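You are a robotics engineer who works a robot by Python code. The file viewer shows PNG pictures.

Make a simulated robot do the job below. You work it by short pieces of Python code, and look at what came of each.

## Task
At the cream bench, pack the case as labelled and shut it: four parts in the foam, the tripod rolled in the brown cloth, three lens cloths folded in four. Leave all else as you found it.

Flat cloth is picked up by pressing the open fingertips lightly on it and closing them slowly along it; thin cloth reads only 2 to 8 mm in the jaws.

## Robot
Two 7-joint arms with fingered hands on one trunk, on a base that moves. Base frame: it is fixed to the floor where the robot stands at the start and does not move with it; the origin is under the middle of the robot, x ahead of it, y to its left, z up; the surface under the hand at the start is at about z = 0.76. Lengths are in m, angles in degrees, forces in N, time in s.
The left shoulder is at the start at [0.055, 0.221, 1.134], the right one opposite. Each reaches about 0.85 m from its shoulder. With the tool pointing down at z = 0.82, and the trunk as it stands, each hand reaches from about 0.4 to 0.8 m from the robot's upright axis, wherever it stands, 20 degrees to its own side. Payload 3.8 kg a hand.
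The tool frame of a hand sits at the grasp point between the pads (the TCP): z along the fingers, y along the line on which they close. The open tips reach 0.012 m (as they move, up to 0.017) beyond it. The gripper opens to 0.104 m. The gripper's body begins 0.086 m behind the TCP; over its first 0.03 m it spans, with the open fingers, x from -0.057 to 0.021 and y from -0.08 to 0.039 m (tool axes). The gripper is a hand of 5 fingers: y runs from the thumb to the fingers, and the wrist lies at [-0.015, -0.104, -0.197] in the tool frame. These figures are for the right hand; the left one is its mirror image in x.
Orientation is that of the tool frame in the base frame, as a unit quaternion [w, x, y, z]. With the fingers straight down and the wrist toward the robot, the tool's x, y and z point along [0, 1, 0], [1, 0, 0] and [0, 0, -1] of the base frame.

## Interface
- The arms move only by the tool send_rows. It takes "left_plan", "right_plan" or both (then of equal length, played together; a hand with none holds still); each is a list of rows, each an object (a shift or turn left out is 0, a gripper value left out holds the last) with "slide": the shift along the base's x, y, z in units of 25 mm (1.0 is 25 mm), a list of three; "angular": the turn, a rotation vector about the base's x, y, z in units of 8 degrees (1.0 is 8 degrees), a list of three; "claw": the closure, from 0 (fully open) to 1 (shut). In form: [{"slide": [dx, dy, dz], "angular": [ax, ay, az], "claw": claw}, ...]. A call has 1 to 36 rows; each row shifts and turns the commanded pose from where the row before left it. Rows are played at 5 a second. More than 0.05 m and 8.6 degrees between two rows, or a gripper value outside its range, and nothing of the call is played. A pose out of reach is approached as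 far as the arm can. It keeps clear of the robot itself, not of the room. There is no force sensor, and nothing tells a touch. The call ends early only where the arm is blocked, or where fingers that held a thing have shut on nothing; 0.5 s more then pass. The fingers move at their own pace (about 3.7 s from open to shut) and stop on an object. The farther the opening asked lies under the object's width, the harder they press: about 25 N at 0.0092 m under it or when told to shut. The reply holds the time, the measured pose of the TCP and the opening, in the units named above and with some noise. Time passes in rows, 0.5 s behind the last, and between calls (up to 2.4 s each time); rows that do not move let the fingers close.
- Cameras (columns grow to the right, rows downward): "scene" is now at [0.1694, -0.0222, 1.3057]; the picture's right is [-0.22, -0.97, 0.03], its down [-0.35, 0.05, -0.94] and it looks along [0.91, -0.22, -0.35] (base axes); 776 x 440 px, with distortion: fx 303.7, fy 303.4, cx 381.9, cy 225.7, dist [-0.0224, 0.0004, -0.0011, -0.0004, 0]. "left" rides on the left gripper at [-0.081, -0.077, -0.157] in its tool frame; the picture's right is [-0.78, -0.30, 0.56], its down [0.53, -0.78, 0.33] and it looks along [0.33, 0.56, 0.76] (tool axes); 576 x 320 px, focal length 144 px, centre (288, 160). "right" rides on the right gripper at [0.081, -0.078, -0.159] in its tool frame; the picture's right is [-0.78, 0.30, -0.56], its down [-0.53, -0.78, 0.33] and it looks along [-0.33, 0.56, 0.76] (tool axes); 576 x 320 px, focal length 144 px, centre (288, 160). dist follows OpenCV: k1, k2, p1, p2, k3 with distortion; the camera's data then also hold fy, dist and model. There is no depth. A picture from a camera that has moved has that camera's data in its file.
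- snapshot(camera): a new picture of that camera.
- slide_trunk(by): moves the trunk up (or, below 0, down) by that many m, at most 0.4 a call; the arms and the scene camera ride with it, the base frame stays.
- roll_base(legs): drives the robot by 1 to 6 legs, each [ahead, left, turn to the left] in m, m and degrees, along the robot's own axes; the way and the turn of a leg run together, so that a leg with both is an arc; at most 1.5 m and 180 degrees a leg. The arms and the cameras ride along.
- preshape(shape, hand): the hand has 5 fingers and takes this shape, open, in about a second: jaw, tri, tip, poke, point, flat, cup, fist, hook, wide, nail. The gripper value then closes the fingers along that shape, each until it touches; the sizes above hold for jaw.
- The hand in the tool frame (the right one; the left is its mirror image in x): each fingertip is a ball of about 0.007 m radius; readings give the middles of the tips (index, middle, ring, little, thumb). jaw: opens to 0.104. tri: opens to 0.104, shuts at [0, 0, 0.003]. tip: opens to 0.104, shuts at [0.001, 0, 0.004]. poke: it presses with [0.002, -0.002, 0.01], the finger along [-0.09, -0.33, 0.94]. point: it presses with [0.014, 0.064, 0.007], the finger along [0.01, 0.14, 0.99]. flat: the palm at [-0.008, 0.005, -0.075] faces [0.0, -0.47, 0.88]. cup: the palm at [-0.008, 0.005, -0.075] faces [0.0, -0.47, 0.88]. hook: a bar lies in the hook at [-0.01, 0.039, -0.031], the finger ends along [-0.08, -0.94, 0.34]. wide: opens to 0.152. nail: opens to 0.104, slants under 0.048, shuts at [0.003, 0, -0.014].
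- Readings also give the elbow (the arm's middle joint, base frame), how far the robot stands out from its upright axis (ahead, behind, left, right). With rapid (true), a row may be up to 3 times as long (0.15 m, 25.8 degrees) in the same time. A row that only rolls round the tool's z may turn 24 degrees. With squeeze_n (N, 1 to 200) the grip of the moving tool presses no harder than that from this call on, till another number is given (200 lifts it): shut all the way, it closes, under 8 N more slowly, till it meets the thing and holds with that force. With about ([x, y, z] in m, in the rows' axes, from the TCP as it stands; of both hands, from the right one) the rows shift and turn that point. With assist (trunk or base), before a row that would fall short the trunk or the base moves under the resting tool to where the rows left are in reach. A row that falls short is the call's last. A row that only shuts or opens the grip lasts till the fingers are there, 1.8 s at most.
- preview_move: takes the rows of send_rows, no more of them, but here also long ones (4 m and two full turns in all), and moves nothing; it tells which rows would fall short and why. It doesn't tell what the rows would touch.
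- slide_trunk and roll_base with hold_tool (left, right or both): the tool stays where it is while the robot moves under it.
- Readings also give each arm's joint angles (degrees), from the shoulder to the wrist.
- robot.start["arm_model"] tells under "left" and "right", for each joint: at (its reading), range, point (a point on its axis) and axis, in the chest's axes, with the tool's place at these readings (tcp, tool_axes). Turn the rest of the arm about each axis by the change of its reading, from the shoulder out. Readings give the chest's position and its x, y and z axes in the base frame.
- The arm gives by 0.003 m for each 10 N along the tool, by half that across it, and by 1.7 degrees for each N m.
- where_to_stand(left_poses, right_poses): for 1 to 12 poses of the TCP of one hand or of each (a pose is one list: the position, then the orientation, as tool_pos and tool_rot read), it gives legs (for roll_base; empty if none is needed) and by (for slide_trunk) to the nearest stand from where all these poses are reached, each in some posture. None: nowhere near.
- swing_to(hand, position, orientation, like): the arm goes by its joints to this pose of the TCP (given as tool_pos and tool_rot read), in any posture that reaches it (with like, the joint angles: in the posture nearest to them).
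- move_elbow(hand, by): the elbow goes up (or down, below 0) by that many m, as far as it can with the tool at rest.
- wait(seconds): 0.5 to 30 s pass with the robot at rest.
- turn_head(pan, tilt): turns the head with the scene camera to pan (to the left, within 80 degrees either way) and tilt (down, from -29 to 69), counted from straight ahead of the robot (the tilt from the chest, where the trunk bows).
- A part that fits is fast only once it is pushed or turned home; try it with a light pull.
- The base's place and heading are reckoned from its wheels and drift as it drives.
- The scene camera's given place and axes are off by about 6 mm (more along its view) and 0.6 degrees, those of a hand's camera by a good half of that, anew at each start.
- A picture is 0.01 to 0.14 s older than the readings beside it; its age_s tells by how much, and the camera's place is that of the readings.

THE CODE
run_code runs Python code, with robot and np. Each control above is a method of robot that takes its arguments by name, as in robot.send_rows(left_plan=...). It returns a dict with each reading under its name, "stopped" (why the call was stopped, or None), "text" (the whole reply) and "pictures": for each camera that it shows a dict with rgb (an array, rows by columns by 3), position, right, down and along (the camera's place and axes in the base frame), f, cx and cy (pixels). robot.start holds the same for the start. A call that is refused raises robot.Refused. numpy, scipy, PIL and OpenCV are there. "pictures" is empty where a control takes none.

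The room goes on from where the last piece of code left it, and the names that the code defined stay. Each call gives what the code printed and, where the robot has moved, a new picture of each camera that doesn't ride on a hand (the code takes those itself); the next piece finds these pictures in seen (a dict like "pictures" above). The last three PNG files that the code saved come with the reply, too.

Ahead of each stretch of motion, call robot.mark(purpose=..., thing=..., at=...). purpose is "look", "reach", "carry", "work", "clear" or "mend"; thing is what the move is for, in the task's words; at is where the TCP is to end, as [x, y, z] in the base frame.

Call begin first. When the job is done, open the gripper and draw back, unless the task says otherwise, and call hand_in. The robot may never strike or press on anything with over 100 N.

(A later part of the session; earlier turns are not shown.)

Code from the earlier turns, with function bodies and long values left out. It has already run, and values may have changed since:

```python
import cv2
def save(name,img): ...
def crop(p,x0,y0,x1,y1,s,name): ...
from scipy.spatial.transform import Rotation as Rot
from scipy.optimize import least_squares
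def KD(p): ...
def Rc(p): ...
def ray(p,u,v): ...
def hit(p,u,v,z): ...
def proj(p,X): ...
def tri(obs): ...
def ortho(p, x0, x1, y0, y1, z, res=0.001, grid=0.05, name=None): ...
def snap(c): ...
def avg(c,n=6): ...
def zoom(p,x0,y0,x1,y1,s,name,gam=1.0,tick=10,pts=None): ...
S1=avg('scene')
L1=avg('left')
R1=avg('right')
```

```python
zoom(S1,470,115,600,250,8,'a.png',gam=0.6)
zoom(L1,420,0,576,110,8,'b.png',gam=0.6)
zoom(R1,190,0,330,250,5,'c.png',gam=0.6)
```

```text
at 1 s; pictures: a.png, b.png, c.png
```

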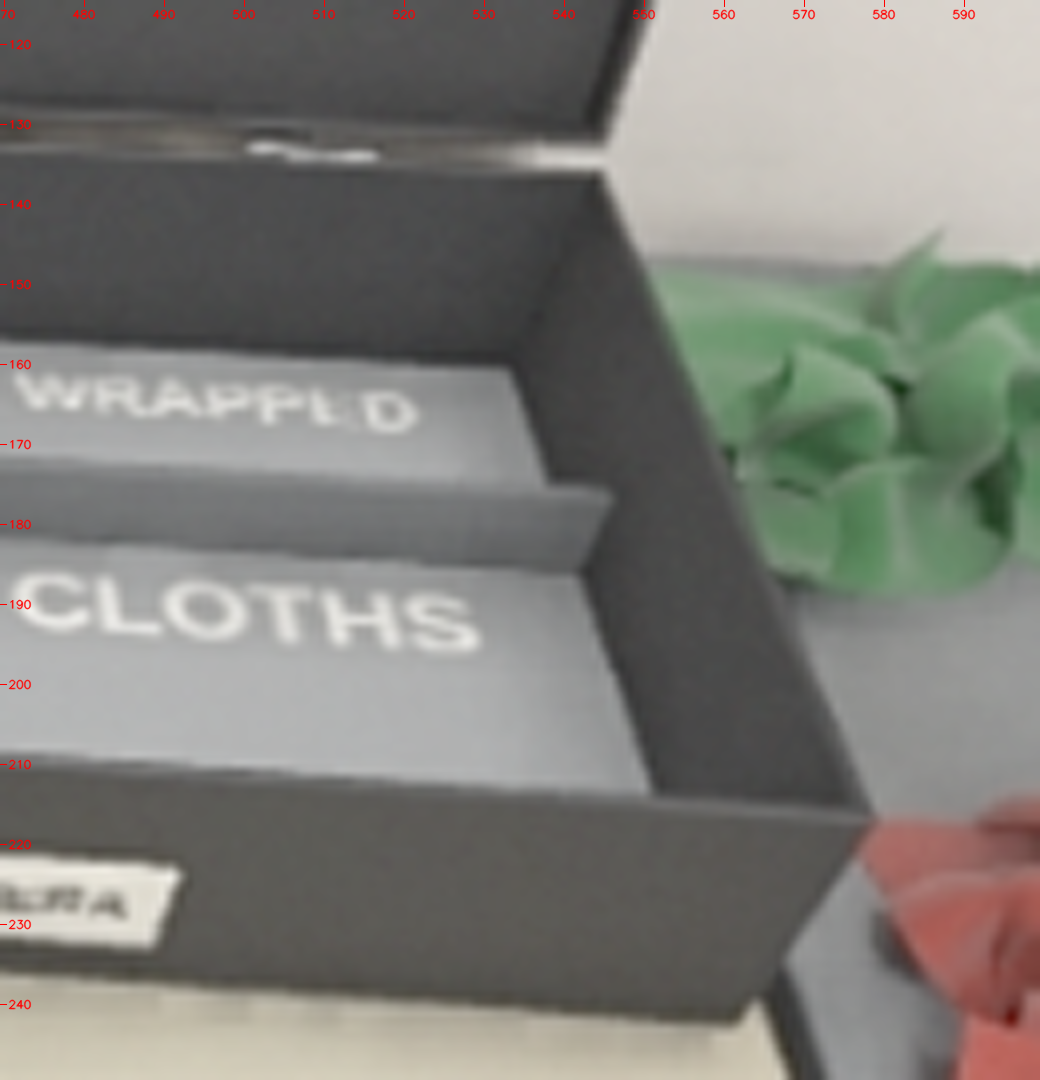

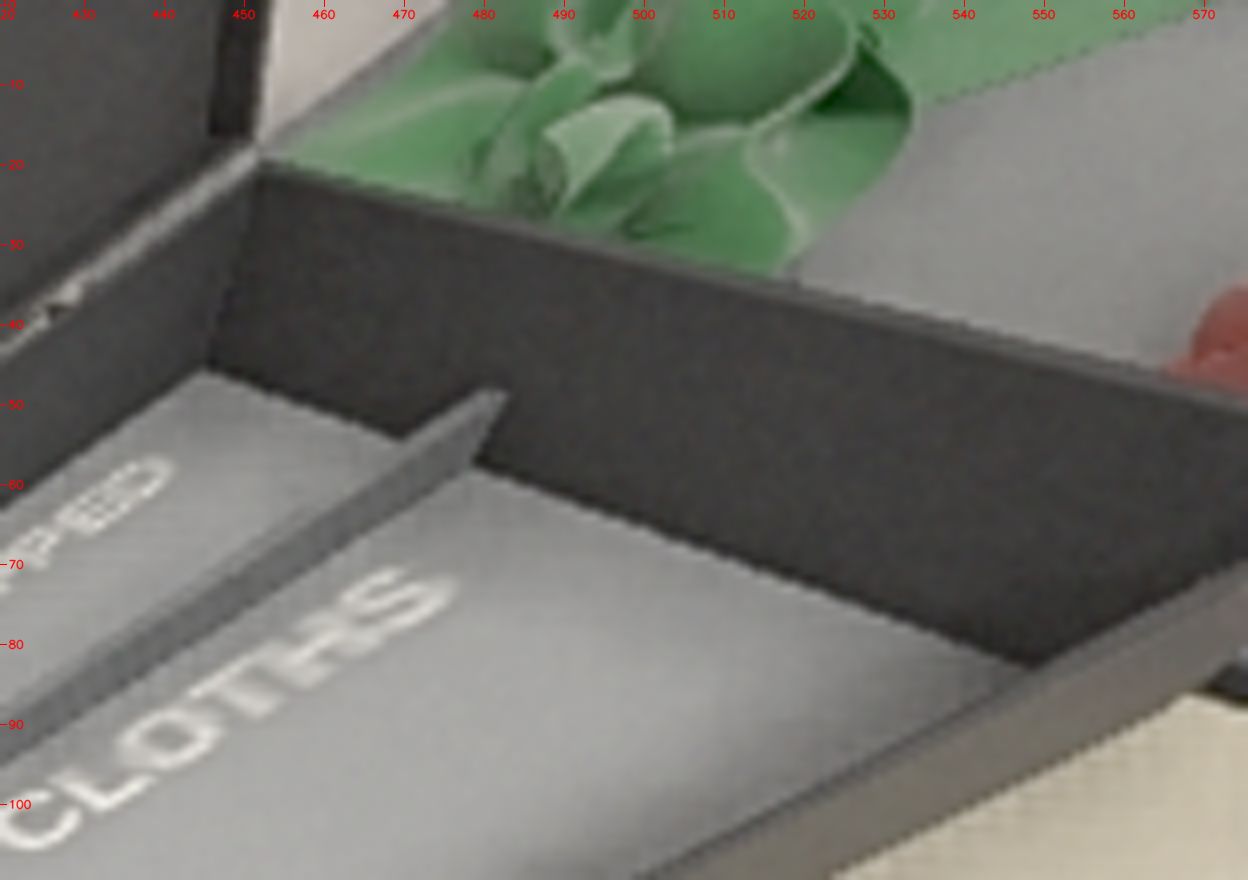

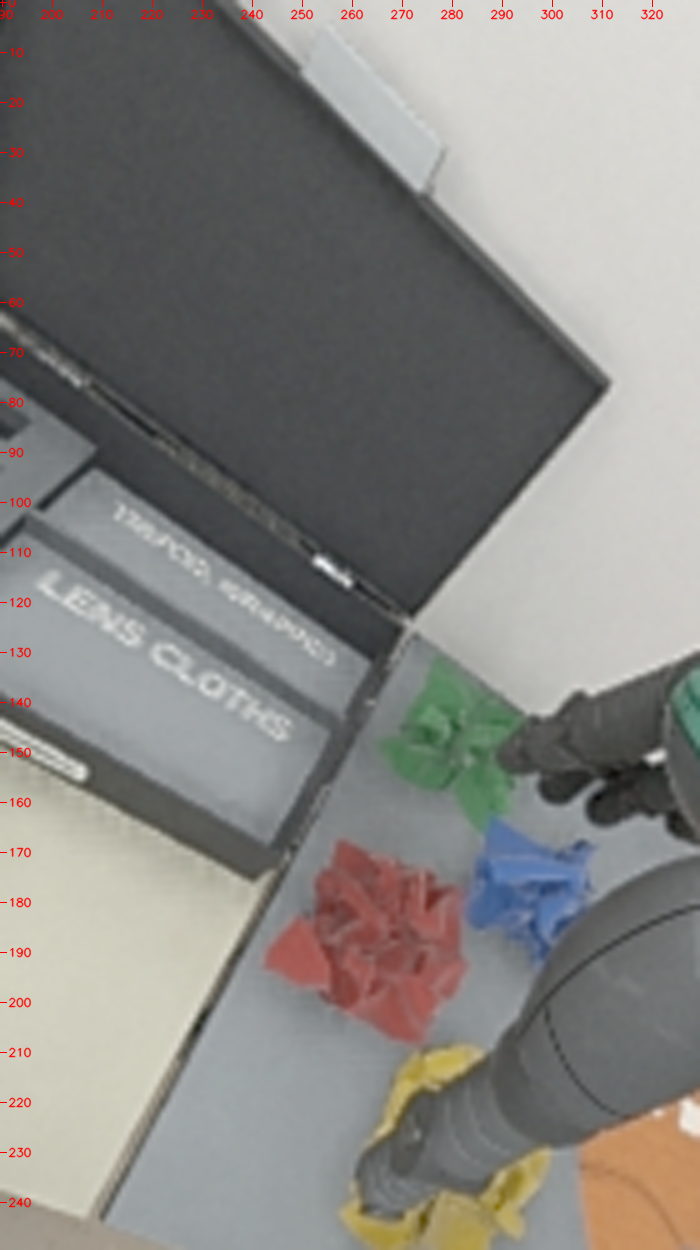

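```python
SS=robot.start['pictures']['scene']
zoom(S1,160,215,390,335,6,'a.png',gam=0.7)
zoom(L1,270,180,460,310,7,'b.png',gam=0.7)
zoom(SS,200,170,480,440,4,'c.png',gam=0.6,tick=20)
```

```text
at 1 s; pictures: a.png, b.png, c.png
```

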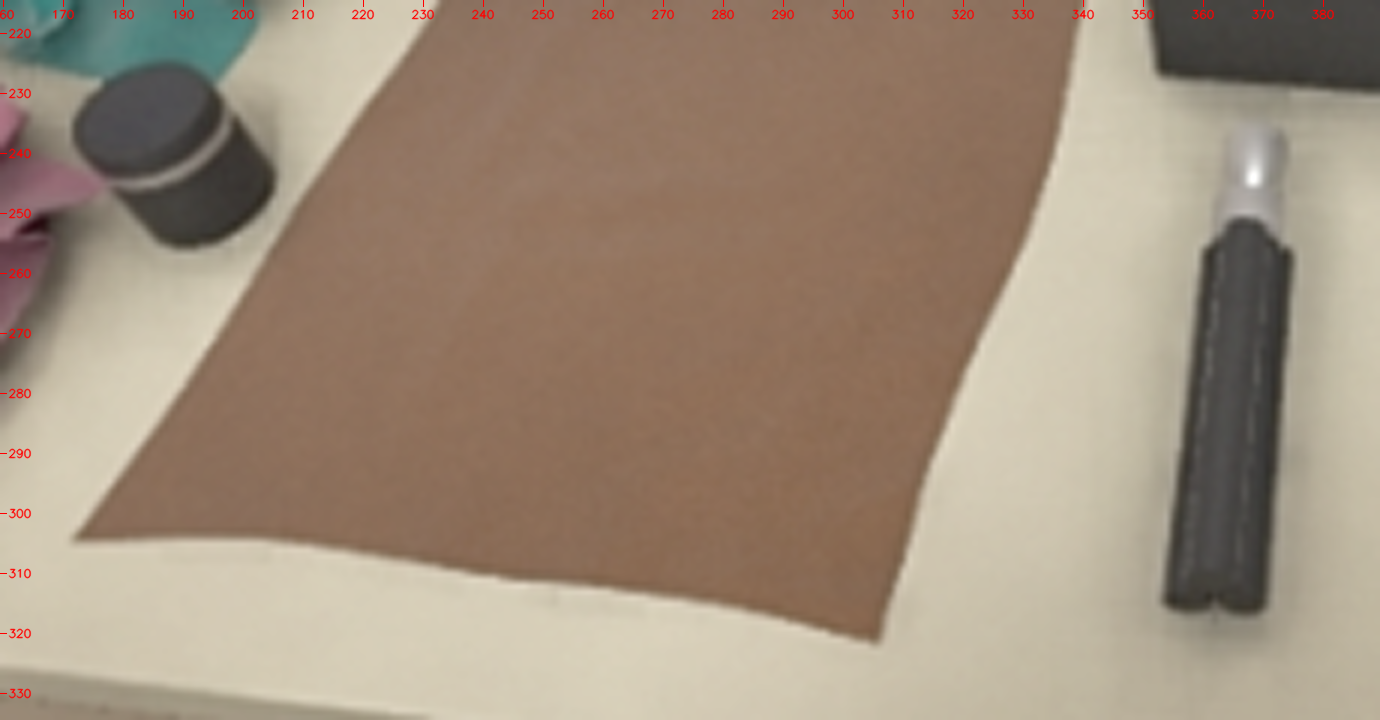

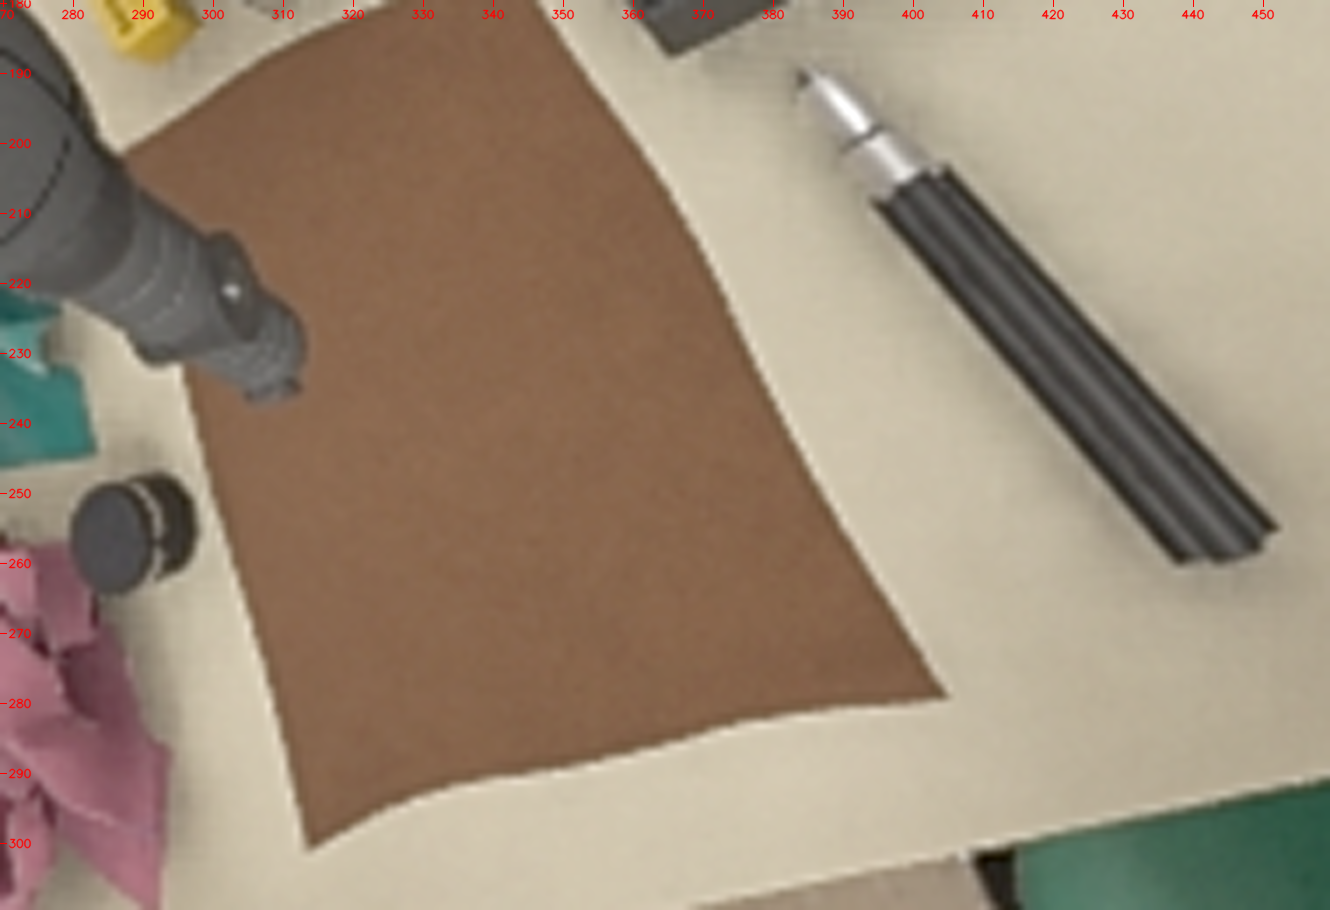

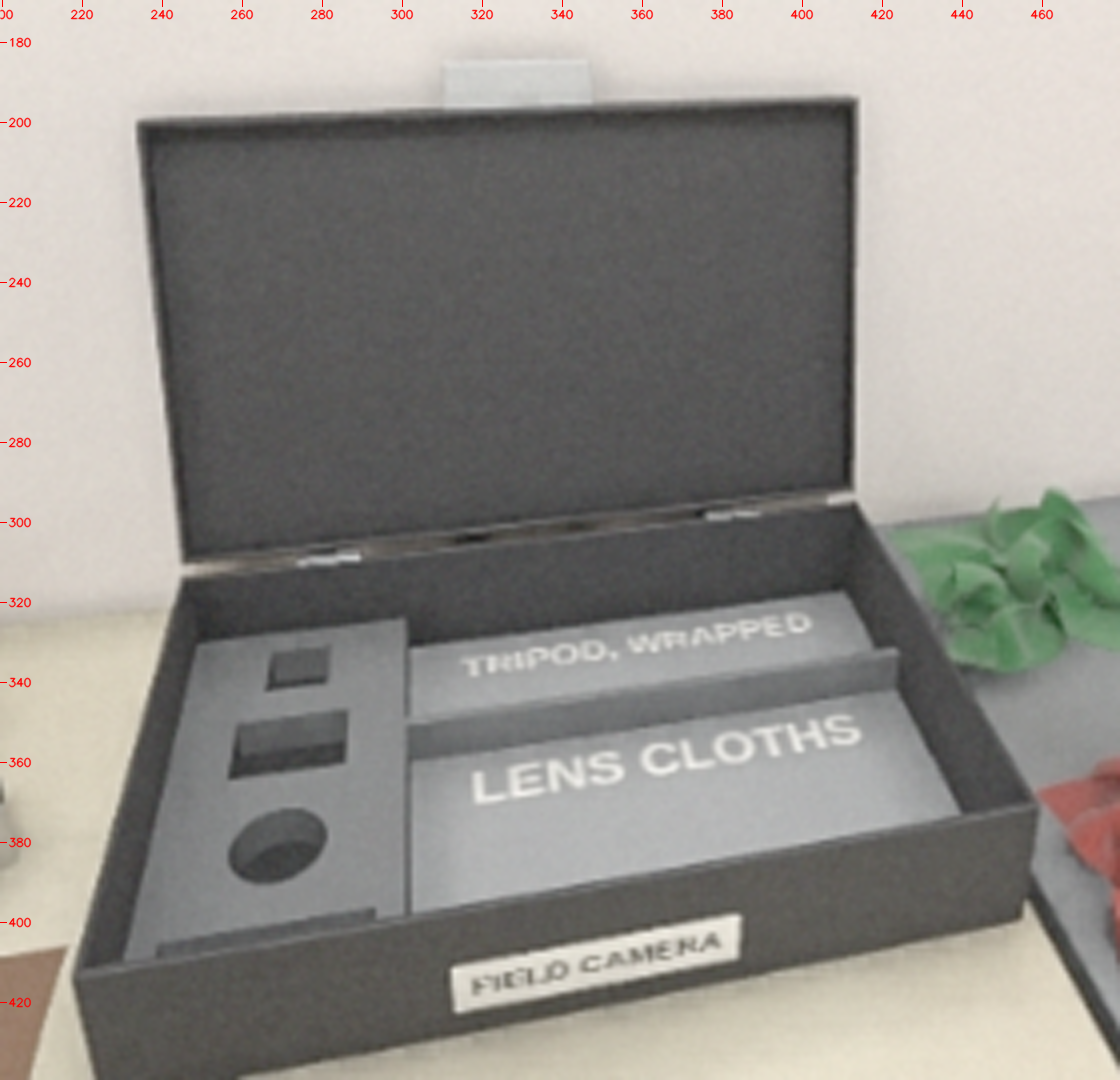

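```python
def Z(x0,y0,s,d): return {k:(x0+v[0]/s-0.5,y0+v[1]/s-0.5) for k,v in d.items()}
oS={};oL={};oR={};oSS={}
oS.update(Z(340,115,9,dict(FBL=(283,268),FBR=(711,290),sBL=(427,312),sBR=(551,315),sFR=(541,394),sFL=(415,386),bBL=(357,435),bBR=(583,445),bFR=(573,547),bFL=(342,534),rc=(436,666),cTFL=(83,778),cBFL=(117,1012),cTBL=(264,122))))
oL.update(Z(310,95,11,dict(FBL=(163,347),FBR=(488,118),sBL=(301,300),sBR=(395,238),sFR=(442,298),sFL=(349,363),bBL=(354,441),bBR=(530,323),bFR=(606,411),bFL=(427,530),rc=(615,593),lBL=(553,815),lBR=(903,621),cBFL=(615,1026),cTBL=(102,282))))
oR.update(Z(100,45,11,dict(FBL=(880,252),FBR=(1207,490),sBL=(970,370),sBR=(1062,431),sFR=(1005,474),sFL=(914,411),bBL=(822,420),bBR=(997,536),bFR=(918,599),bFL=(737,479),rc=(713,622),lBL=(417,606),lBR=(765,806),cTFL=(121,545),cBFL=(222,716),cTBL=(878,133))))
oSS.update(Z(200,170,4,dict(FBL=(196,645),FBR=(405,618),sBL=(271,650),sBR=(330,645),sFR=(329,683),sFL=(265,690),bBL=(236,722),bBR=(347,710),bFR=(346,764),bFL=(228,779),rc=(278,846),lBL=(159,944),lBR=(375,907),cTFL=(74,971),cTFR=(1039,803),cBFR=(1022,917),cTBL=(181,578),cTBR=(857,503),lidL=(137,120),lidR=(858,97),tabL=(443,60),tabR=(590,59),flBR=(843,591),dvB=(897,688),dvT=(897,650),clFR=(68,946))))
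oS.update(Z(470,115,8,dict(cTBR=(603,172),cTFR=(877,818),cBFR=(738,1026),flBR=(511,367),dvB=(582,573),dvT=(613,492))))
oL.update(Z(420,0,8,dict(cTBR=(258,160),flBR=(205,368),dvB=(472,464),dvT=(508,395))))
oR.update(Z(190,0,5,dict(lidR=(611,382),tabR=(446,149),tabL=(326,22),cBFR=(254,881),flBR=(373,664),dvB=(331,733))))
oL['lidL']=(533/2-.5,94/2-.5)
oS.update(Z(235,130,11,dict(Y_TNL=(313,456),Y_TNR=(493,452),Y_TFR=(535,290),Y_TFL=(367,292),Y_BNR=(541,590),Y_BNL=(368,595),Y_BFR=(578,432),C_TFL=(641,442),C_TFR=(1062,367),C_TNR=(1080,437),C_TNL=(651,515),C_BNL=(698,656),C_BNR=(1110,580),R_TNL=(779,160),R_TNR=(904,175),R_TFR=(947,100),R_TFL=(828,88),R_BNL=(815,320),R_BNR=(931,335),R_BFR=(980,262),clFL=(102,675),clFR=(1216,770))))
oL.update(Z(265,135,14,dict(Y_TFL=(228,577),Y_TFR=(322,505),Y_TNR=(408,660),Y_TNL=(308,742),Y_BNR=(478,680),C_TFL=(503,578),C_TFR=(722,309),C_TNR=(782,357),C_TNL=(560,631),C_BNL=(625,668),C_BNR=(840,405),R_TFR=(440,152),R_BNR=(537,293),R_BNL=(455,335),clFR=(1073,512))))
oR.update(Z(20,5,10,dict(Y_TNL=(383,192),Y_TFL=(553,120),Y_TFR=(726,222),Y_TNR=(570,298),Y_BNR=(642,420),Y_BFR=(782,347),C_TNL=(688,432),C_TFL=(732,388),C_TFR=(1138,553),C_TNR=(1112,598),R_TNL=(1033,280),R_TFL=(1125,266),R_TFR=(1205,338),R_TNR=(1115,350),R_BNR=(1153,467),R_BFR=(1233,448),clFL=(103,221))))
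oS.update(Z(160,215,6,dict(lens=(148,118),clNL=(71,541),clNR=(880,644))))
oL.update(Z(270,180,7,dict(lens=(112,538),clNL=(309,852),clNR=(949,698))))
P0=dict(zt=0.76,cx=0.578,cy=-0.075,cyaw=0,cL=0.27,cW=0.44,cH=0.07,wall=0.004,fz=0.03,flz=0.005,fy=0.085,
 sx=0.23,sy=0.15,sl=0.033,sw=0.035,bx=0.17,by=0.15,bl=0.04,bw=0.06,rx=0.1,ry=0.15,lx=0.05,ly=0.15,lw=0.1,dvx=0.17,dvz=0.035,
 lidx=0.9,lidz=1.1,tabx=0.9,tabz=1.12,tabw=0.09,
 Yx=0.72,Yy=0.36,Ya=0.2,Yl=0.055,Yw=0.035,Yh=0.04,Cx=0.715,Cy=0.26,Ca=0.4,Cl=0.025,Cw=0.09,Ch=0.04,Rx=0.82,Ry=0.29,Ra=0,Rl=0.03,Rw=0.03,Rh=0.04,
 lensx=0.48,lensy=0.46,lensz=0.04,k1x=0.66,k1y=0.42,k2x=0.66,k2y=0.17,k3x=0.36,k3y=0.42,k4x=0.36,k4y=0.18)
keys=list(P0)
def model(P):
    M={}; c,s=np.cos(P['cyaw']),np.sin(P['cyaw']); zt=P['zt']
    def C(x,y,z): return np.array([P['cx']+c*x-s*y,P['cy']+s*x+c*y,zt+z])
    L,W,H,w=P['cL'],P['cW']/2,P['cH'],P['wall']
    M['cTFL']=C(0,W,H);M['cBFL']=C(0,W,0);M['cTBL']=C(L,W,H);M['cTFR']=C(0,-W,H);M['cBFR']=C(0,-W,0);M['cTBR']=C(L,-W,H)
    M['FBL']=C(L-w,W-w,P['fz']);M['FBR']=C(L-w,P['fy'],P['fz']);M['flBR']=C(L-w,-W+w,P['flz']);M['dvB']=C(P['dvx'],-W+w,P['flz']);M['dvT']=C(P['dvx'],-W+w,P['dvz'])
    for k in 'sb':
        for n,a,b in [('BL',1,1),('BR',1,-1),('FR',-1,-1),('FL',-1,1)]:
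            M[k+n]=C(P[k+'x']+a*P[k+'l']/2,P[k+'y']+b*P[k+'w']/2,P['fz'])
        M[k+'c']=C(P[k+'x'],P[k+'y'],P['fz'])
    M['rc']=C(P['rx'],P['ry'],P['fz']);M['lBL']=C(P['lx'],P['ly']+P['lw']/2,P['fz']);M['lBR']=C(P['lx'],P['ly']-P['lw']/2,P['fz'])
    M['lidL']=C(P['lidx']-P['cx'],W,P['lidz']-zt);M['lidR']=C(P['lidx']-P['cx'],-W,P['lidz']-zt)
    M['tabL']=C(P['tabx']-P['cx'],P['tabw']/2,P['tabz']-zt);M['tabR']=C(P['tabx']-P['cx'],-P['tabw']/2,P['tabz']-zt)
    for k in 'YCR':
        cc,ss=np.cos(P[k+'a']),np.sin(P[k+'a'])
        for t,z in [('T',P[k+'h']),('B',0)]:
            for n,a in [('N',-1),('F',1)]:
                for m,b in [('L',1),('R',-1)]:
                    x=a*P[k+'l']/2;y=b*P[k+'w']/2
                    M[k+'_'+t+n+m]=np.array([P[k+'x']+cc*x-ss*y,P[k+'y']+ss*x+cc*y,zt+z])
    M['lens']=np.array([P['lensx'],P['lensy'],zt+P['lensz']])
    for n,k in [('clFL','k1'),('clFR','k2'),('clNL','k3'),('clNR','k4')]: M[n]=np.array([P[k+'x'],P[k+'y'],zt+0.002])
    return M
def corr(p,d):
    q=dict(p);R=Rc(p);q['position']=np.array(p['position'])+R@d[:3]
    R2=R@Rot.from_rotvec(d[3:6]).as_matrix();q['right'],q['down'],q['along']=R2.T
    return q
views=[('scene',S1,oS),('scene',SS,oSS),('left',L1,oL),('right',R1,oR)]
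sig={'scene':np.array([.004,.004,.007,.008,.008,.008]),'left':np.array([.003,.003,.003,.007,.007,.007]),'right':np.array([.003,.003,.003,.007,.007,.007])}
def unpack(x):
    n=len(keys);return dict(zip(keys,x[:n])),{'scene':x[n:n+6],'left':x[n+6:n+12],'right':x[n+12:n+18]}
def res(x):
    P,D=unpack(x);M=model(P);r=[]
    for c,p,o in views:
        q=corr(p,D[c]);r.append(((proj(q,[M[k] for k in o])-np.array(list(o.values())))/0.4).ravel())
    for c in D:r.append(D[c]/sig[c])
    r.append([(P['zt']-0.76)/0.006])
    return np.concatenate(r)
x0=np.r_[[P0[k] for k in keys],np.zeros(18)]
sol=least_squares(res,x0,loss='soft_l1',x_scale=0.01)
P,D=unpack(sol.x);M=model(P)
sd=np.sqrt(np.diag(np.linalg.inv(sol.jac.T@sol.jac)))
print(' '.join('%s=%.4f(%.1f)'%(k,P[k],1000*s) for k,s in zip(keys,sd)));print(D, np.sqrt(np.mean(sol.fun**2)))
for c,p,o in views:
    q=corr(p,D[c]);print(c,{k:np.round(proj(q,M[k])[0]-o[k],1).tolist() for k in o if np.abs(proj(q,M[k])[0]-o[k]).max()>0.8})
for k in ['sc','bc','rc','lBL','lBR','cTFL','cTFR','cTBL','lidL','tabL','tabR']:print(k,M[k])
```

```text
zt=0.7609(4.5) cx=0.5806(4.4) cy=-0.0742(2.8) cyaw=0.0142(2.0) cL=0.2684(2.4) cW=0.4315(3.7) cH=0.0772(1.0) wall=0.0045(0.7) fz=0.0313(1.0) flz=0.0076(1.3) fy=0.0867(1.0) sx=0.2295(2.2) sy=0.1491(1.3) sl=0.0339(1.1) sw=0.0347(0.7) bx=0.1666(1.7) by=0.1488(1.3) bl=0.0418(1.0) bw=0.0604(0.8) rx=0.0954(1.3) ry=0.1490(1.4) lx=0.0485(0.9) ly=0.1488(1.3) lw=0.0961(1.1) dvx=0.1652(1.9) dvz=0.0351(1.7) lidx=0.9039(7.7) lidz=1.1093(2.9) tabx=0.9160(8.3) tabz=1.1358(2.9) tabw=0.0882(1.4) Yx=0.7260(5.8) Yy=0.3654(5.3) Ya=0.1724(9.4) Yl=0.0566(1.1) Yw=0.0382(0.6) Yh=0.0405(0.8) Cx=0.7123(5.6) Cy=0.2609(4.5) Ca=0.3877(9.2) Cl=0.0243(1.0) Cw=0.0915(1.0) Ch=0.0402(0.9) Rx=0.8205(6.6) Ry=0.2907(4.8) Ra=-0.1250(20.7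) Rl=0.0308(1.0) Rw=0.0300(0.8) Rh=0.0451(0.8) lensx=0.4843(4.0) lensy=0.4564(6.2) lensz=0.0450(2.5) k1x=0.6612(5.4) k1y=0.4276(5.8) k2x=0.6590(5.2) k2y=0.1751(3.9) k3x=0.3578(3.1) k3y=0.4297(5.6) k4x=0.3583(3.0) k4y=0.1786(3.8)
{'scene': array([ 0.001 , -0.0008,  0.0113,  0.0022,  0.0031,  0.0047]), 'left': array([-0.0055,  0.    , -0.0086, -0.0056, -0.0048, -0.0091]), 'right': array([ 0.003 ,  0.0033,  0.0006,  0.0008,  0.0036, -0.0056])} 0.6898415004245907
scene {'dvT': [0.4, 0.8]}
scene {'cTFL': [-0.4, 1.1]}
left {}
right {'lidR': [-0.0, 1.2]}
sc [0.808  0.0782 0.7922]
bc [0.7451 0.077  0.7922]
rc [0.6739 0.0761 0.7922]
lBL [0.6263 0.1234 0.7922]
lBR [0.6277 0.0272 0.7922]
cTFL [0.5776 0.1416 0.8381]
cTFR [ 0.5837 -0.2899  0.8381]
cTBL [0.846  0.1454 0.8381]
lidL [0.9008 0.1462 1.1093]
tabL [ 0.9153 -0.0253  1.1358]
tabR [ 0.9165 -0.1135  1.1358]
at 1 s; pictures: none, as the robot has not moved
```

```python
AM=robot.start['arm_model']
def q2R(q): return Rot.from_quat([q[1],q[2],q[3],q[0]]).as_matrix()
def R2q(R):
    q=Rot.from_matrix(R).as_quat(); return [float(q[3]),float(q[0]),float(q[1]),float(q[2])]
R0=np.array([[0,1,0],[1,0,0],[0,0,-1.]]).T
def rot(ax,deg): 
    a={'x':[1,0,0],'y':[0,1,0],'z':[0,0,1]}.get(ax,ax) if isinstance(ax,str) else ax
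    a=np.array(a,float); return Rot.from_rotvec(a/np.linalg.norm(a)*np.radians(deg)).as_matrix()
def ori(yaw=0,pitch=0,roll=0):
    # yaw: heading of tool y; pitch>0: fingers point forward along tool y (wrist lower); roll: about the closing line (tool y)
    return rot('z',yaw)@R0@rot('x',-pitch)@rot('y',roll)
print(ori(0,20,0)[:,2], ori(-90,0,30)[:,2])
def fk(h,q):
    m=AM[h];R=np.eye(3);t=np.zeros(3);pts=[]
    for i in range(7):
        a=np.array(m['axis'][i]);p=np.array(m['point'][i]);pts.append(R@p+t)
        Ri=rot(a,q[i]-m['at'][i]); t=R@(p-Ri@p)+t; R=R@Ri
    return R@np.array(m['tcp'])+t,R@np.array(m['tool_axes']).T,np.array(pts)
ST=dict(robot.start)
def chest(): return np.array(ST['chest position']),np.array(ST['chest axes']).T
def ik(h,pos,R,q0=None,ch=None,w=0.0005):
    cp,cR=ch or chest(); q0=np.array(q0 if q0 is not None else ST[h+'_joint angles'],float)
    pl=cR.T@(np.array(pos)-cp);Rl=cR.T@R;rg=np.array(AM[h]['range'])
    def f(q):
        p,Rr,_=fk(h,q); return np.r_[(p-pl)*100,Rot.from_matrix(Rl.T@Rr).as_rotvec()*20,(q-q0)*w]
    s=least_squares(f,np.clip(q0,rg[:,0]+2.1,rg[:,1]-2.1),bounds=(rg[:,0]+2,rg[:,1]-2))
    return s.x,np.linalg.norm(s.fun[:6]),(fk(h,s.x)[2]@cR.T+cp)
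def pose(p,R): return [float(a) for a in p]+R2q(R)
LP=[pose([0.82,0.29,0.797],ori(-97,0,30)),pose([0.808,0.078,0.80],ori(-90,0,30)),pose([0.726,0.365,0.79],ori(10,0,0)),pose([0.745,0.077,0.80],ori(-90,0,0)),pose([0.712,0.26,0.79],ori(-68,0,0)),pose([0.613,0.075,0.80],ori(-90,-8,0)),pose([0.484,0.456,0.795],ori(0,0,0)),pose([0.674,0.076,0.80],ori(-60,0,0))]
print(robot.where_to_stand(left_poses=LP))
for l in LP: print(robot.where_to_stand(left_poses=[l])['text'])
for z in (0.76,0.45,0.0): print(z,hit(S1,122,426,z),hit(S1,0,402,z))
```

```text
[ 0.342   0.     -0.9397] [ 0.5    0.    -0.866]
{'stopped': None, 'text': 'legs: [[0.225, 0.0, 0.0]]\nby: -0.1', 'legs': [[0.225, 0.0, 0.0]], 'by': -0.1, 'pictures': {}}
legs: [[0.225, 0.0, 0.0]]
by: -0.1
legs: [[0.15, 0.0, 0.0]]
by: -0.1
legs: [[0.075, 0.0, 0.0]]
by: -0.1
legs: [[0.225, 0.0, 0.0]]
by: -0.1
legs: [[0.075, 0.0, 0.0]]
by: -0.2
legs: [[0.075, 0.0, 0.0]]
by: -0.1
legs: []
by: 0.0
legs: [[0.075, 0.0, 0.0]]
by: -0.1
0.76 [0.1634 0.4002 0.76  ] [0.1605 0.6139 0.76  ]
0.45 [0.1691 0.6407 0.45  ] [0.1643 0.9869 0.45  ]
0.0 [0.1773 0.9898 0.    ] [0.1699 1.5284 0.    ]
at 1 s; pictures: scene
```

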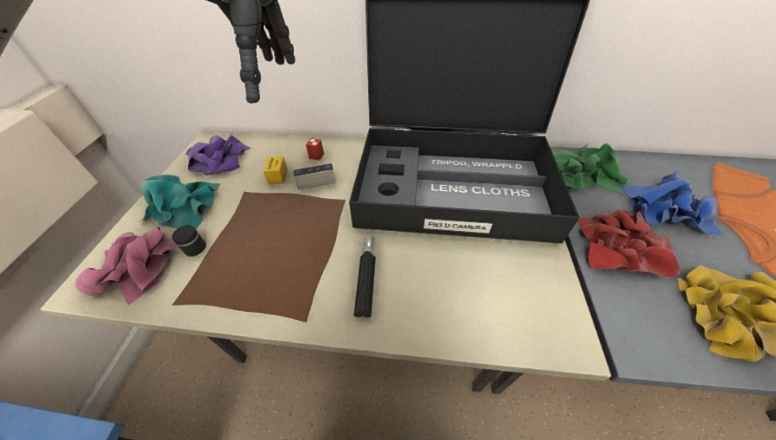

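```python
robot.mark(purpose="look", thing="room beside the base", at=[0.5479,0.2103,1.088])
r=robot.turn_head(pan=55, tilt=58); ST.update(r)
S2=avg('scene')
print({k:v for k,v in S2.items() if k!='rgb'})
zoom(S2,0,0,776,440,1.8,'a.png',gam=0.8,tick=50)
```

```text
{'position': array([0.1038, 0.0589, 1.2423]), 'right': array([ 0.8083, -0.5748, -0.1274]), 'down': array([-0.5637, -0.6932, -0.4491]), 'along': array([ 0.1698,  0.4348, -0.8844]), 'f': 303.7, 'cx': 381.9, 'cy': 225.7, 'fy': 303.4, 'dist': array([-0.0224,  0.0004, -0.0011, -0.0004,  0.    ]), 'model': 'radial', 'age_s': 0.018}
at 3 s; pictures: scene, a.png
```

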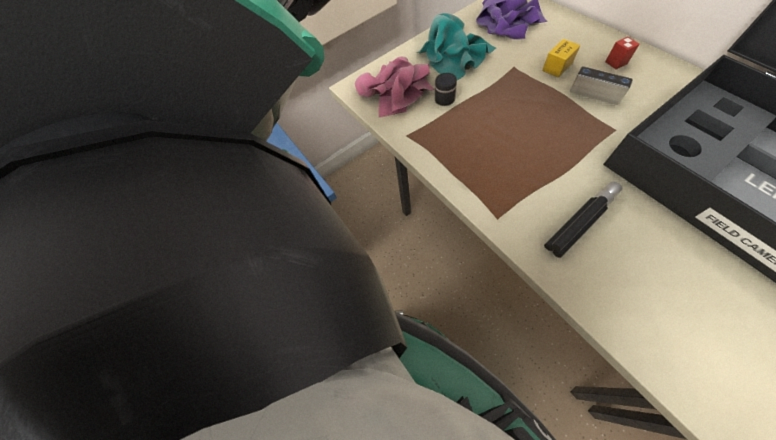

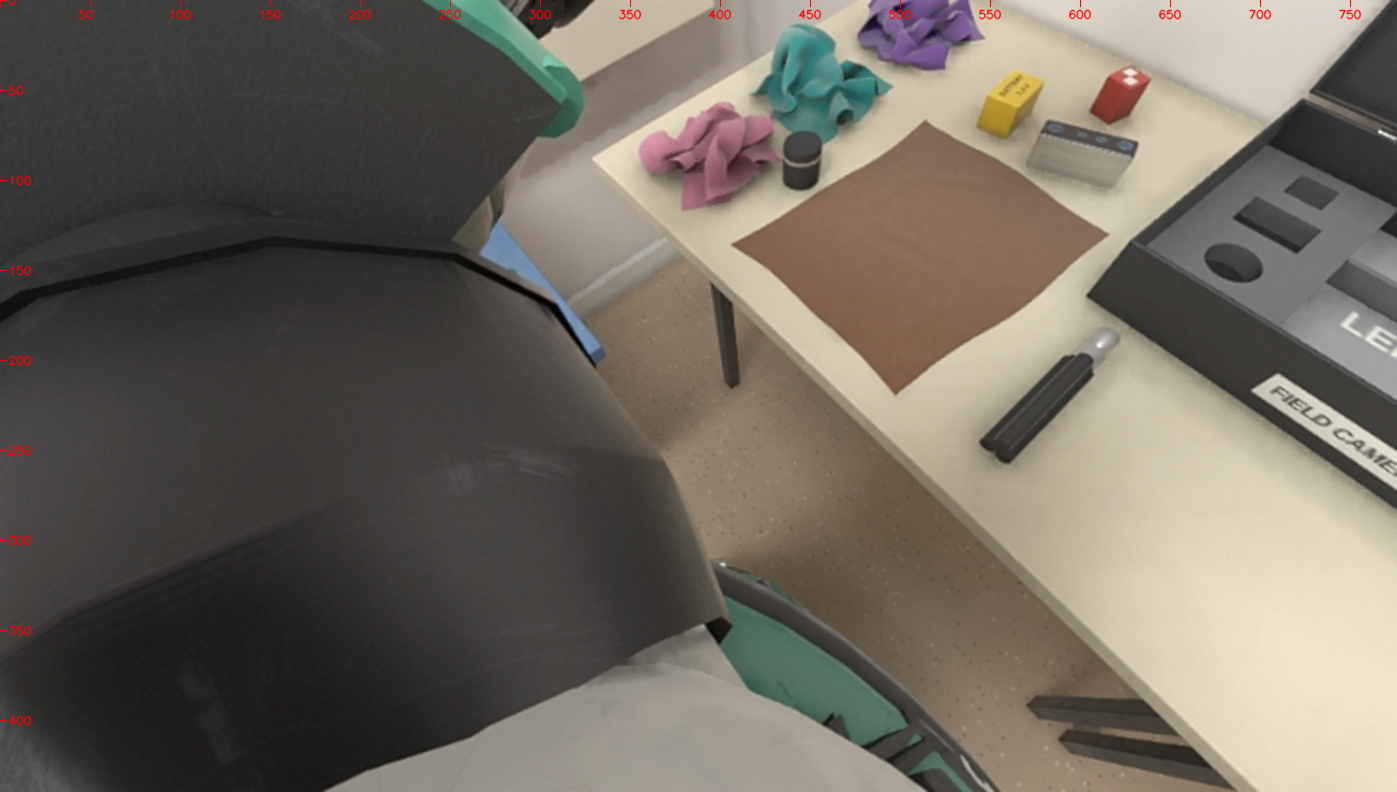

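```python
def cc(p,c): return corr(p,D[c])
zoom(S1,80,400,150,440,12,'b.png')
zoom(S2,300,165,350,215,12,'c.png')
print(tri([(cc(S1,'scene'),123,425.5),(cc(S2,'scene'),335.6,196.2)]))
print('legL',hit(cc(S2,'scene'),406,213,0),'legR',hit(cc(S2,'scene'),575,394,0),hit(cc(S1,'scene'),243,360,0),hit(cc(S1,'scene'),477,388,0))
print('table corner',hit(cc(S2,'scene'),330,88,0.76),hit(cc(S1,'scene'),41,310,0.76),hit(cc(S1,'scene'),610,376,0.76))
for z in (0.15,0.25,0.35): print('base front',z,hit(cc(S2,'scene'),450,338,z),hit(cc(R1,'right'),110,228,z),hit(cc(R1,'right'),168,258,z),hit(cc(R1,'right'),42,226,z))
zoom(R1,0,200,200,320,6,'a.png',gam=0.6)
```

```text
(array([0.1784, 0.4647, 0.6717]), [array([-0.9, -0.8]), array([0.2, 0.9])])
legL [0.475  0.6518 0.    ] legR [ 0.4849 -0.2703  0.    ] [0.4737 0.6443 0.    ] [ 0.4873 -0.2754  0.    ]
table corner [0.3183 0.6738 0.76  ] [0.316  0.6712 0.76  ] [ 0.3292 -0.3     0.76  ]
base front 0.15 [0.2513 0.1111 0.15  ] [0.2257 0.0708 0.15  ] [ 0.1757 -0.2517  0.15  ] [0.1611 0.2732 0.15  ]
base front 0.25 [0.238  0.1068 0.25  ] [0.2365 0.048  0.25  ] [ 0.1906 -0.2477  0.25  ] [0.1772 0.2337 0.25  ]
base front 0.35 [0.2246 0.1024 0.35  ] [0.2472 0.0253 0.35  ] [ 0.2055 -0.2438  0.35  ] [0.1934 0.1941 0.35  ]
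at 3 s; pictures: b.png, c.png, a.png
```

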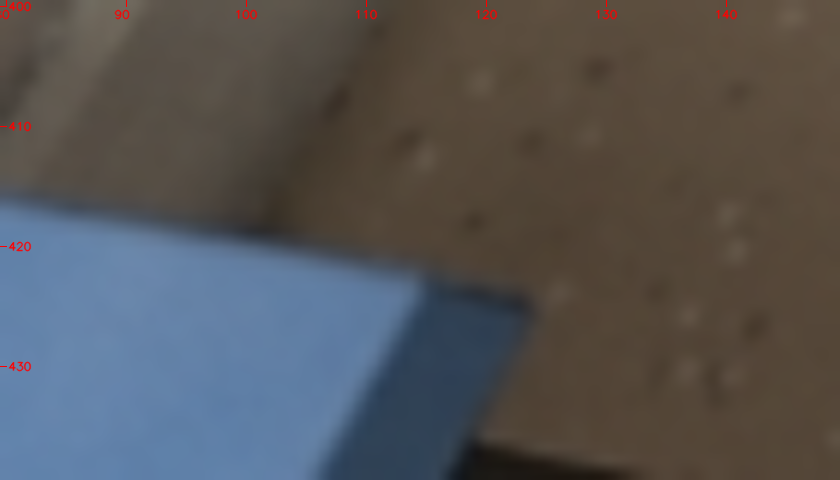

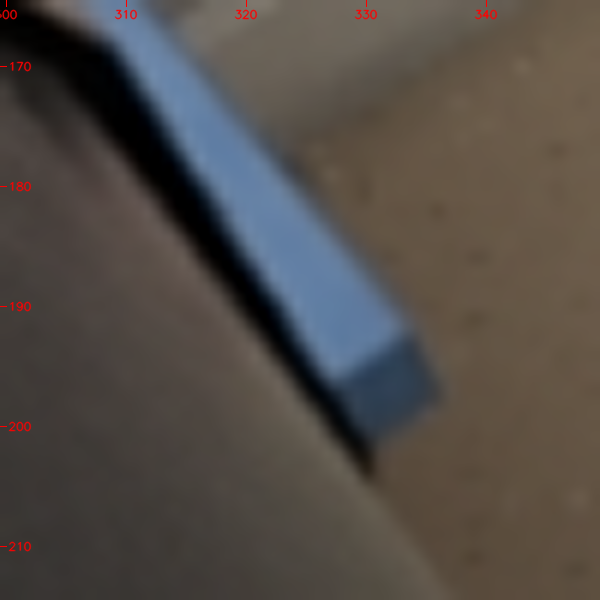

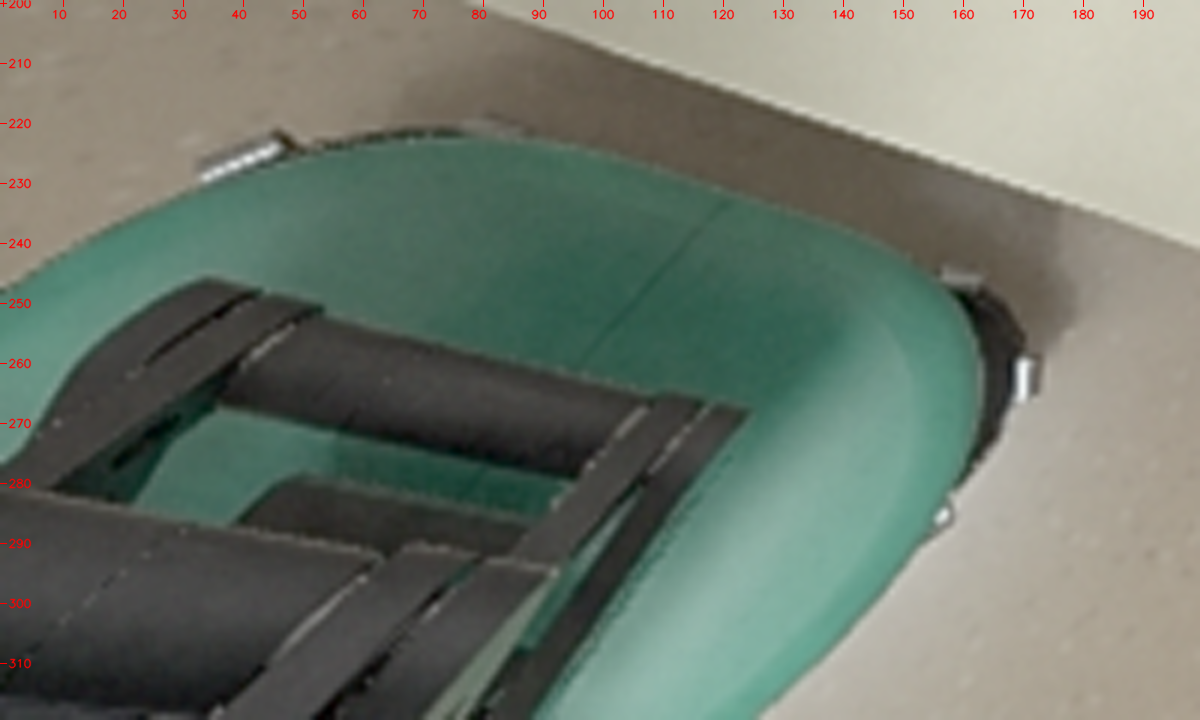

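```python
def ikbest(h,pos,R,ch,n=6,seed=0):
    rs=np.random.RandomState(seed);rg=np.array(AM[h]['range']);best=None
    for i in range(n):
        q0=np.array(AM['left']['at']) if i==0 else np.array([40,30,-20,70,0,-30,0])+rs.randn(7)*np.array([30,20,40,25,70,40,60])
        q,e,pts=ik(h,pos,R,q0,ch)
        mg=np.min(np.minimum(q-rg[:,0],rg[:,1]-q))
        sc=(e>0.05)*e*100-mg
        if best is None or sc<best[0]: best=(sc,q,e,mg,pts)
    return best[1:]
cp,cR=chest()
T={'red':([0.82,0.29,0.797],ori(-97,0,30)),'redP':([0.808,0.078,0.80],ori(-90,0,30)),'bat':([0.726,0.365,0.79],ori(10,0,0)),'batP':([0.745,0.077,0.80],ori(-90,0,0)),
'batP2':([0.745,0.077,0.80],ori(-90,0,20)),'cam':([0.712,0.26,0.79],ori(-68,0,0)),'camP':([0.613,0.075,0.80],ori(-90,-8,0)),'lens':([0.484,0.456,0.795],ori(0,0,0)),'lens2':([0.484,0.456,0.795],ori(-20,0,0)),'lensP':([0.674,0.076,0.80],ori(-60,0,0))}
for bx,by,dz in [(0.18,0.04,-0.1),(0.2,0.08,-0.1),(0.2,0.0,-0.15)]:
    print(bx,by,dz)
    for k,(p_,R_) in T.items():
        q,e,mg,pts=ikbest('left',p_,R_,(cp+[bx,by,dz],cR),n=3)
        print('  ',k,np.round(q),round(e,2),round(mg),pts[3])
```

```text
0.18 0.04 -0.1
   red [ 60.  42. -34.  72.  90. -75. -96.] 0.0 40 [0.4274 0.4442 0.9099]
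   redP [ 69.  30. -56.  85.  73. -58. -58.] 0.0 53 [0.4718 0.3869 0.9157]
   bat [ 38.  60. -25. 111.  43. -78.  41.] 0.0 33 [0.3354 0.5068 0.9091]
   batP [ 71.  23. -51.  73.  85. -83. -51.] 0.0 32 [0.4893 0.3529 0.9209]
   batP2 [ 67.  34. -55.  94.  76. -67. -49.] 0.0 48 [0.4606 0.4024 0.9111]
   cam [ 54.  52. -38.  94.  89. -77. -41.] 0.0 38 [0.3881 0.4816 0.9159]
   camP [ 66.  36. -56. 109.  81. -84. -27.] 0.0 31 [0.4536 0.4118 0.9096]
   lens [-16.  20.  54. 142.  55. -97. -11.] 0.1 2 [0.1399 0.3845 0.7849]
   lens2 [ -14.   24.   55.  135.   68. -100.  -28.] 0.0 9 [0.151  0.4036 0.7912]
   lensP [ 61.  37. -51. 108.  67. -73.  -4.] 0.0 36 [0.4396 0.419  0.8956]
0.2 0.08 -0.1
   red [ 57.  43. -36.  82.  89. -72. -88.] 0.0 43 [0.4379 0.4891 0.9028]
   redP [ 71.  28. -61.  89.  69. -57. -50.] 0.0 51 [0.4986 0.4169 0.9193]
   bat [ 37.  57. -26. 117.  39. -82.  47.] 0.0 27 [0.3582 0.5398 0.8982]
   batP [ 71.  21. -54.  78.  84. -80. -45.] 0.0 35 [0.5115 0.3825 0.9179]
   batP2 [ 66.  30. -56.  97.  71. -67. -42.] 0.0 47 [0.4871 0.425  0.9047]
   cam [ 55.  53. -42. 101.  87. -73. -34.] 0.0 42 [0.4076 0.5223 0.9164]
   camP [ 68.  32. -61. 110.  79. -82. -21.] 0.0 33 [0.4871 0.4323 0.9122]
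   lens [  -1.   10.   53.  142.   48. -113.  -19.] 3.08 2 [0.2217 0.3757 0.7519]
   lens2 [  -4.   11.   55.  142.   59. -113.  -32.] 0.7 2 [0.2078 0.3827 0.7559]
   lensP [ 62.  33. -55. 111.  62. -74.   3.] 0.0 33 [0.4707 0.4393 0.8915]
0.2 0.0 -0.15
   red [ 61.  47. -29.  76.  93. -81. -95.] 0.0 34 [0.4345 0.4264 0.8761]
   redP [ 69.  37. -51.  93.  76. -65. -57.] 0.0 50 [0.478  0.3791 0.8778]
   bat [ 38.  71. -20. 113.  55. -77.  39.] 0.0 31 [0.3303 0.4931 0.9037]
   batP [ 72.  30. -47.  82.  89. -89. -47.] 0.0 26 [0.4994 0.3471 0.8826]
   batP2 [ 67.  40. -48. 101.  80. -73. -48.] 0.0 42 [0.4665 0.3918 0.8741]
   cam [ 54.  58. -31.  97.  94. -83. -42.] 0.0 32 [0.3901 0.4615 0.884 ]
   camP [ 66.  42. -48. 116.  88. -90. -26.] 0.0 25 [0.46   0.3998 0.8744]
   lens [  -8.   26.   64.  138.   62. -108.  -13.] 0.0 6 [0.1914 0.3725 0.7405]
   lens2 [-26.  37.  69. 130.  84. -96. -26.] 0.0 14 [0.1393 0.4178 0.7989]
   lensP [ 62.  44. -45. 115.  74. -78.  -3.] 0.0 29 [0.4459 0.4098 0.8661]
at 3 s; pictures: none, as the robot has not moved
```

```python
for bx,by,dz in [(0.0,0.0,0),(0.19,0.03,0),(0.13,0.02,-0.08),(0.16,0.0,-0.06)]:
    print(bx,by,dz)
    for k,(p_,R_) in T.items():
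        if bx==0 and k[:4]!='lens': continue
        q,e,mg,pts=ikbest('left',p_,R_,(cp+[bx,by,dz],cR),n=2)
        print('  ',k,np.round(q),round(e,2),round(mg),pts[3])
ortho(cc(S2,'scene'),0.33,0.66,0.38,0.72,0.805,res=0.0004,name='a.png')
ortho(cc(L1,'left'),0.33,0.66,0.38,0.72,0.805,res=0.0004,name='b.png')
```

```text
0.0 0.0 0
   lens [ -3.  58.  12. 103.  56. -58.   5.] 0.0 41 [0.0503 0.4717 0.9811]
   lens2 [ 58.  89. -71.  95. 102. -32. -23.] 0.0 49 [0.0867 0.5125 1.1183]
   lensP [ 72.  14. -51.  43.  75. -62. -46.] 0.0 37 [0.3197 0.2679 1.0171]
0.19 0.03 0
   red [  50.   39.  -32.   67.   89.  -69. -106.] 0.0 46 [0.419  0.4242 0.9735]
   redP [ 61.  31. -61.  82.  72. -48. -64.] 0.0 54 [0.4601 0.3817 0.9836]
   bat [ 32.  63. -35. 107.  38. -61.  47.] 0.0 37 [0.3243 0.5041 1.0083]
   batP [ 62.  24. -53.  72.  83. -75. -58.] 0.0 40 [0.4762 0.348  0.9821]
   batP2 [ 57.  35. -57.  92.  72. -57. -55.] 0.0 52 [0.4435 0.3975 0.9754]
   cam [ 45.  53. -41.  91.  88. -66. -50.] 0.0 49 [0.3761 0.4718 0.9921]
   camP [ 56.  39. -61. 108.  74. -74. -33.] 0.0 36 [0.4325 0.4142 0.9783]
   lens [-30.  15.  47. 135.  51. -74. -19.] 0.0 9 [0.0852 0.3496 0.9078]
   lens2 [-27.  20.  49. 128.  65. -81. -40.] 0.0 16 [0.1041 0.3696 0.9049]
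   lensP [ 52.  41. -58. 106.  62. -60.  -7.] 0.0 38 [0.4198 0.4223 0.9723]
0.13 0.02 -0.08
   red [  70.   32.  -34.   47.   87.  -77. -109.] 0.0 38 [0.4202 0.3811 0.9491]
   redP [ 70.  24. -53.  68.  76. -58. -72.] 0.0 47 [0.4349 0.3374 0.935 ]
   bat [ 62.  63. -55.  97.  50. -65.  43.] 0.0 47 [0.3177 0.4907 0.9758]
   batP [ 75.  16. -49.  53.  84. -84. -64.] 0.0 31 [0.4551 0.2991 0.9562]
   batP2 [ 67.  29. -52.  80.  78. -67. -61.] 0.0 48 [0.4219 0.3602 0.9291]
   cam [ 59.  44. -38.  78.  87. -79. -51.] 0.0 36 [0.3699 0.432  0.9301]
   camP [ 66.  34. -55.  97.  82. -84. -37.] 0.0 31 [0.4086 0.3824 0.9276]
   lens [-15.  30.  46. 132.  53. -87.  -7.] 0.0 12 [0.1032 0.4061 0.8251]
   lens2 [-12.  33.  47. 125.  66. -92. -28.] 0.0 19 [0.1203 0.4163 0.8273]
   lensP [ 65.  37. -55.  96.  72. -68. -12.] 0.0 47 [0.4006 0.3953 0.9288]
0.16 0.0 -0.06
   red [  61.   38.  -31.   57.   89.  -77. -108.] 0.0 38 [0.42   0.3876 0.9467]
   redP [ 65.  31. -53.  78.  76. -57. -69.] 0.0 54 [0.4415 0.3502 0.94  ]
   bat [ 42.  64. -35. 102.  47. -65.  39.] 0.0 42 [0.3125 0.4765 0.9673]
   batP [ 69.  23. -49.  66.  85. -83. -60.] 0.0 32 [0.4633 0.3167 0.951 ]
   batP2 [ 62.  35. -52.  89.  78. -65. -59.] 0.0 50 [0.4272 0.3706 0.9376]
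   cam [ 52.  51. -36.  84.  89. -76. -52.] 0.0 39 [0.3683 0.4354 0.9453]
   camP [ 61.  40. -55. 105.  82. -81. -36.] 0.0 34 [0.4135 0.3914 0.9414]
   lens [-19.  24.  51. 131.  55. -86. -15.] 0.0 13 [0.1095 0.3617 0.8385]
   lens2 [-15.  28.  52. 124.  67. -92. -35.] 0.0 20 [0.1284 0.3772 0.8407]
   lensP [ 58.  42. -52. 104.  70. -67. -12.] 0.0 40 [0.4019 0.398  0.9335]
at 3 s; pictures: a.png, b.png
```

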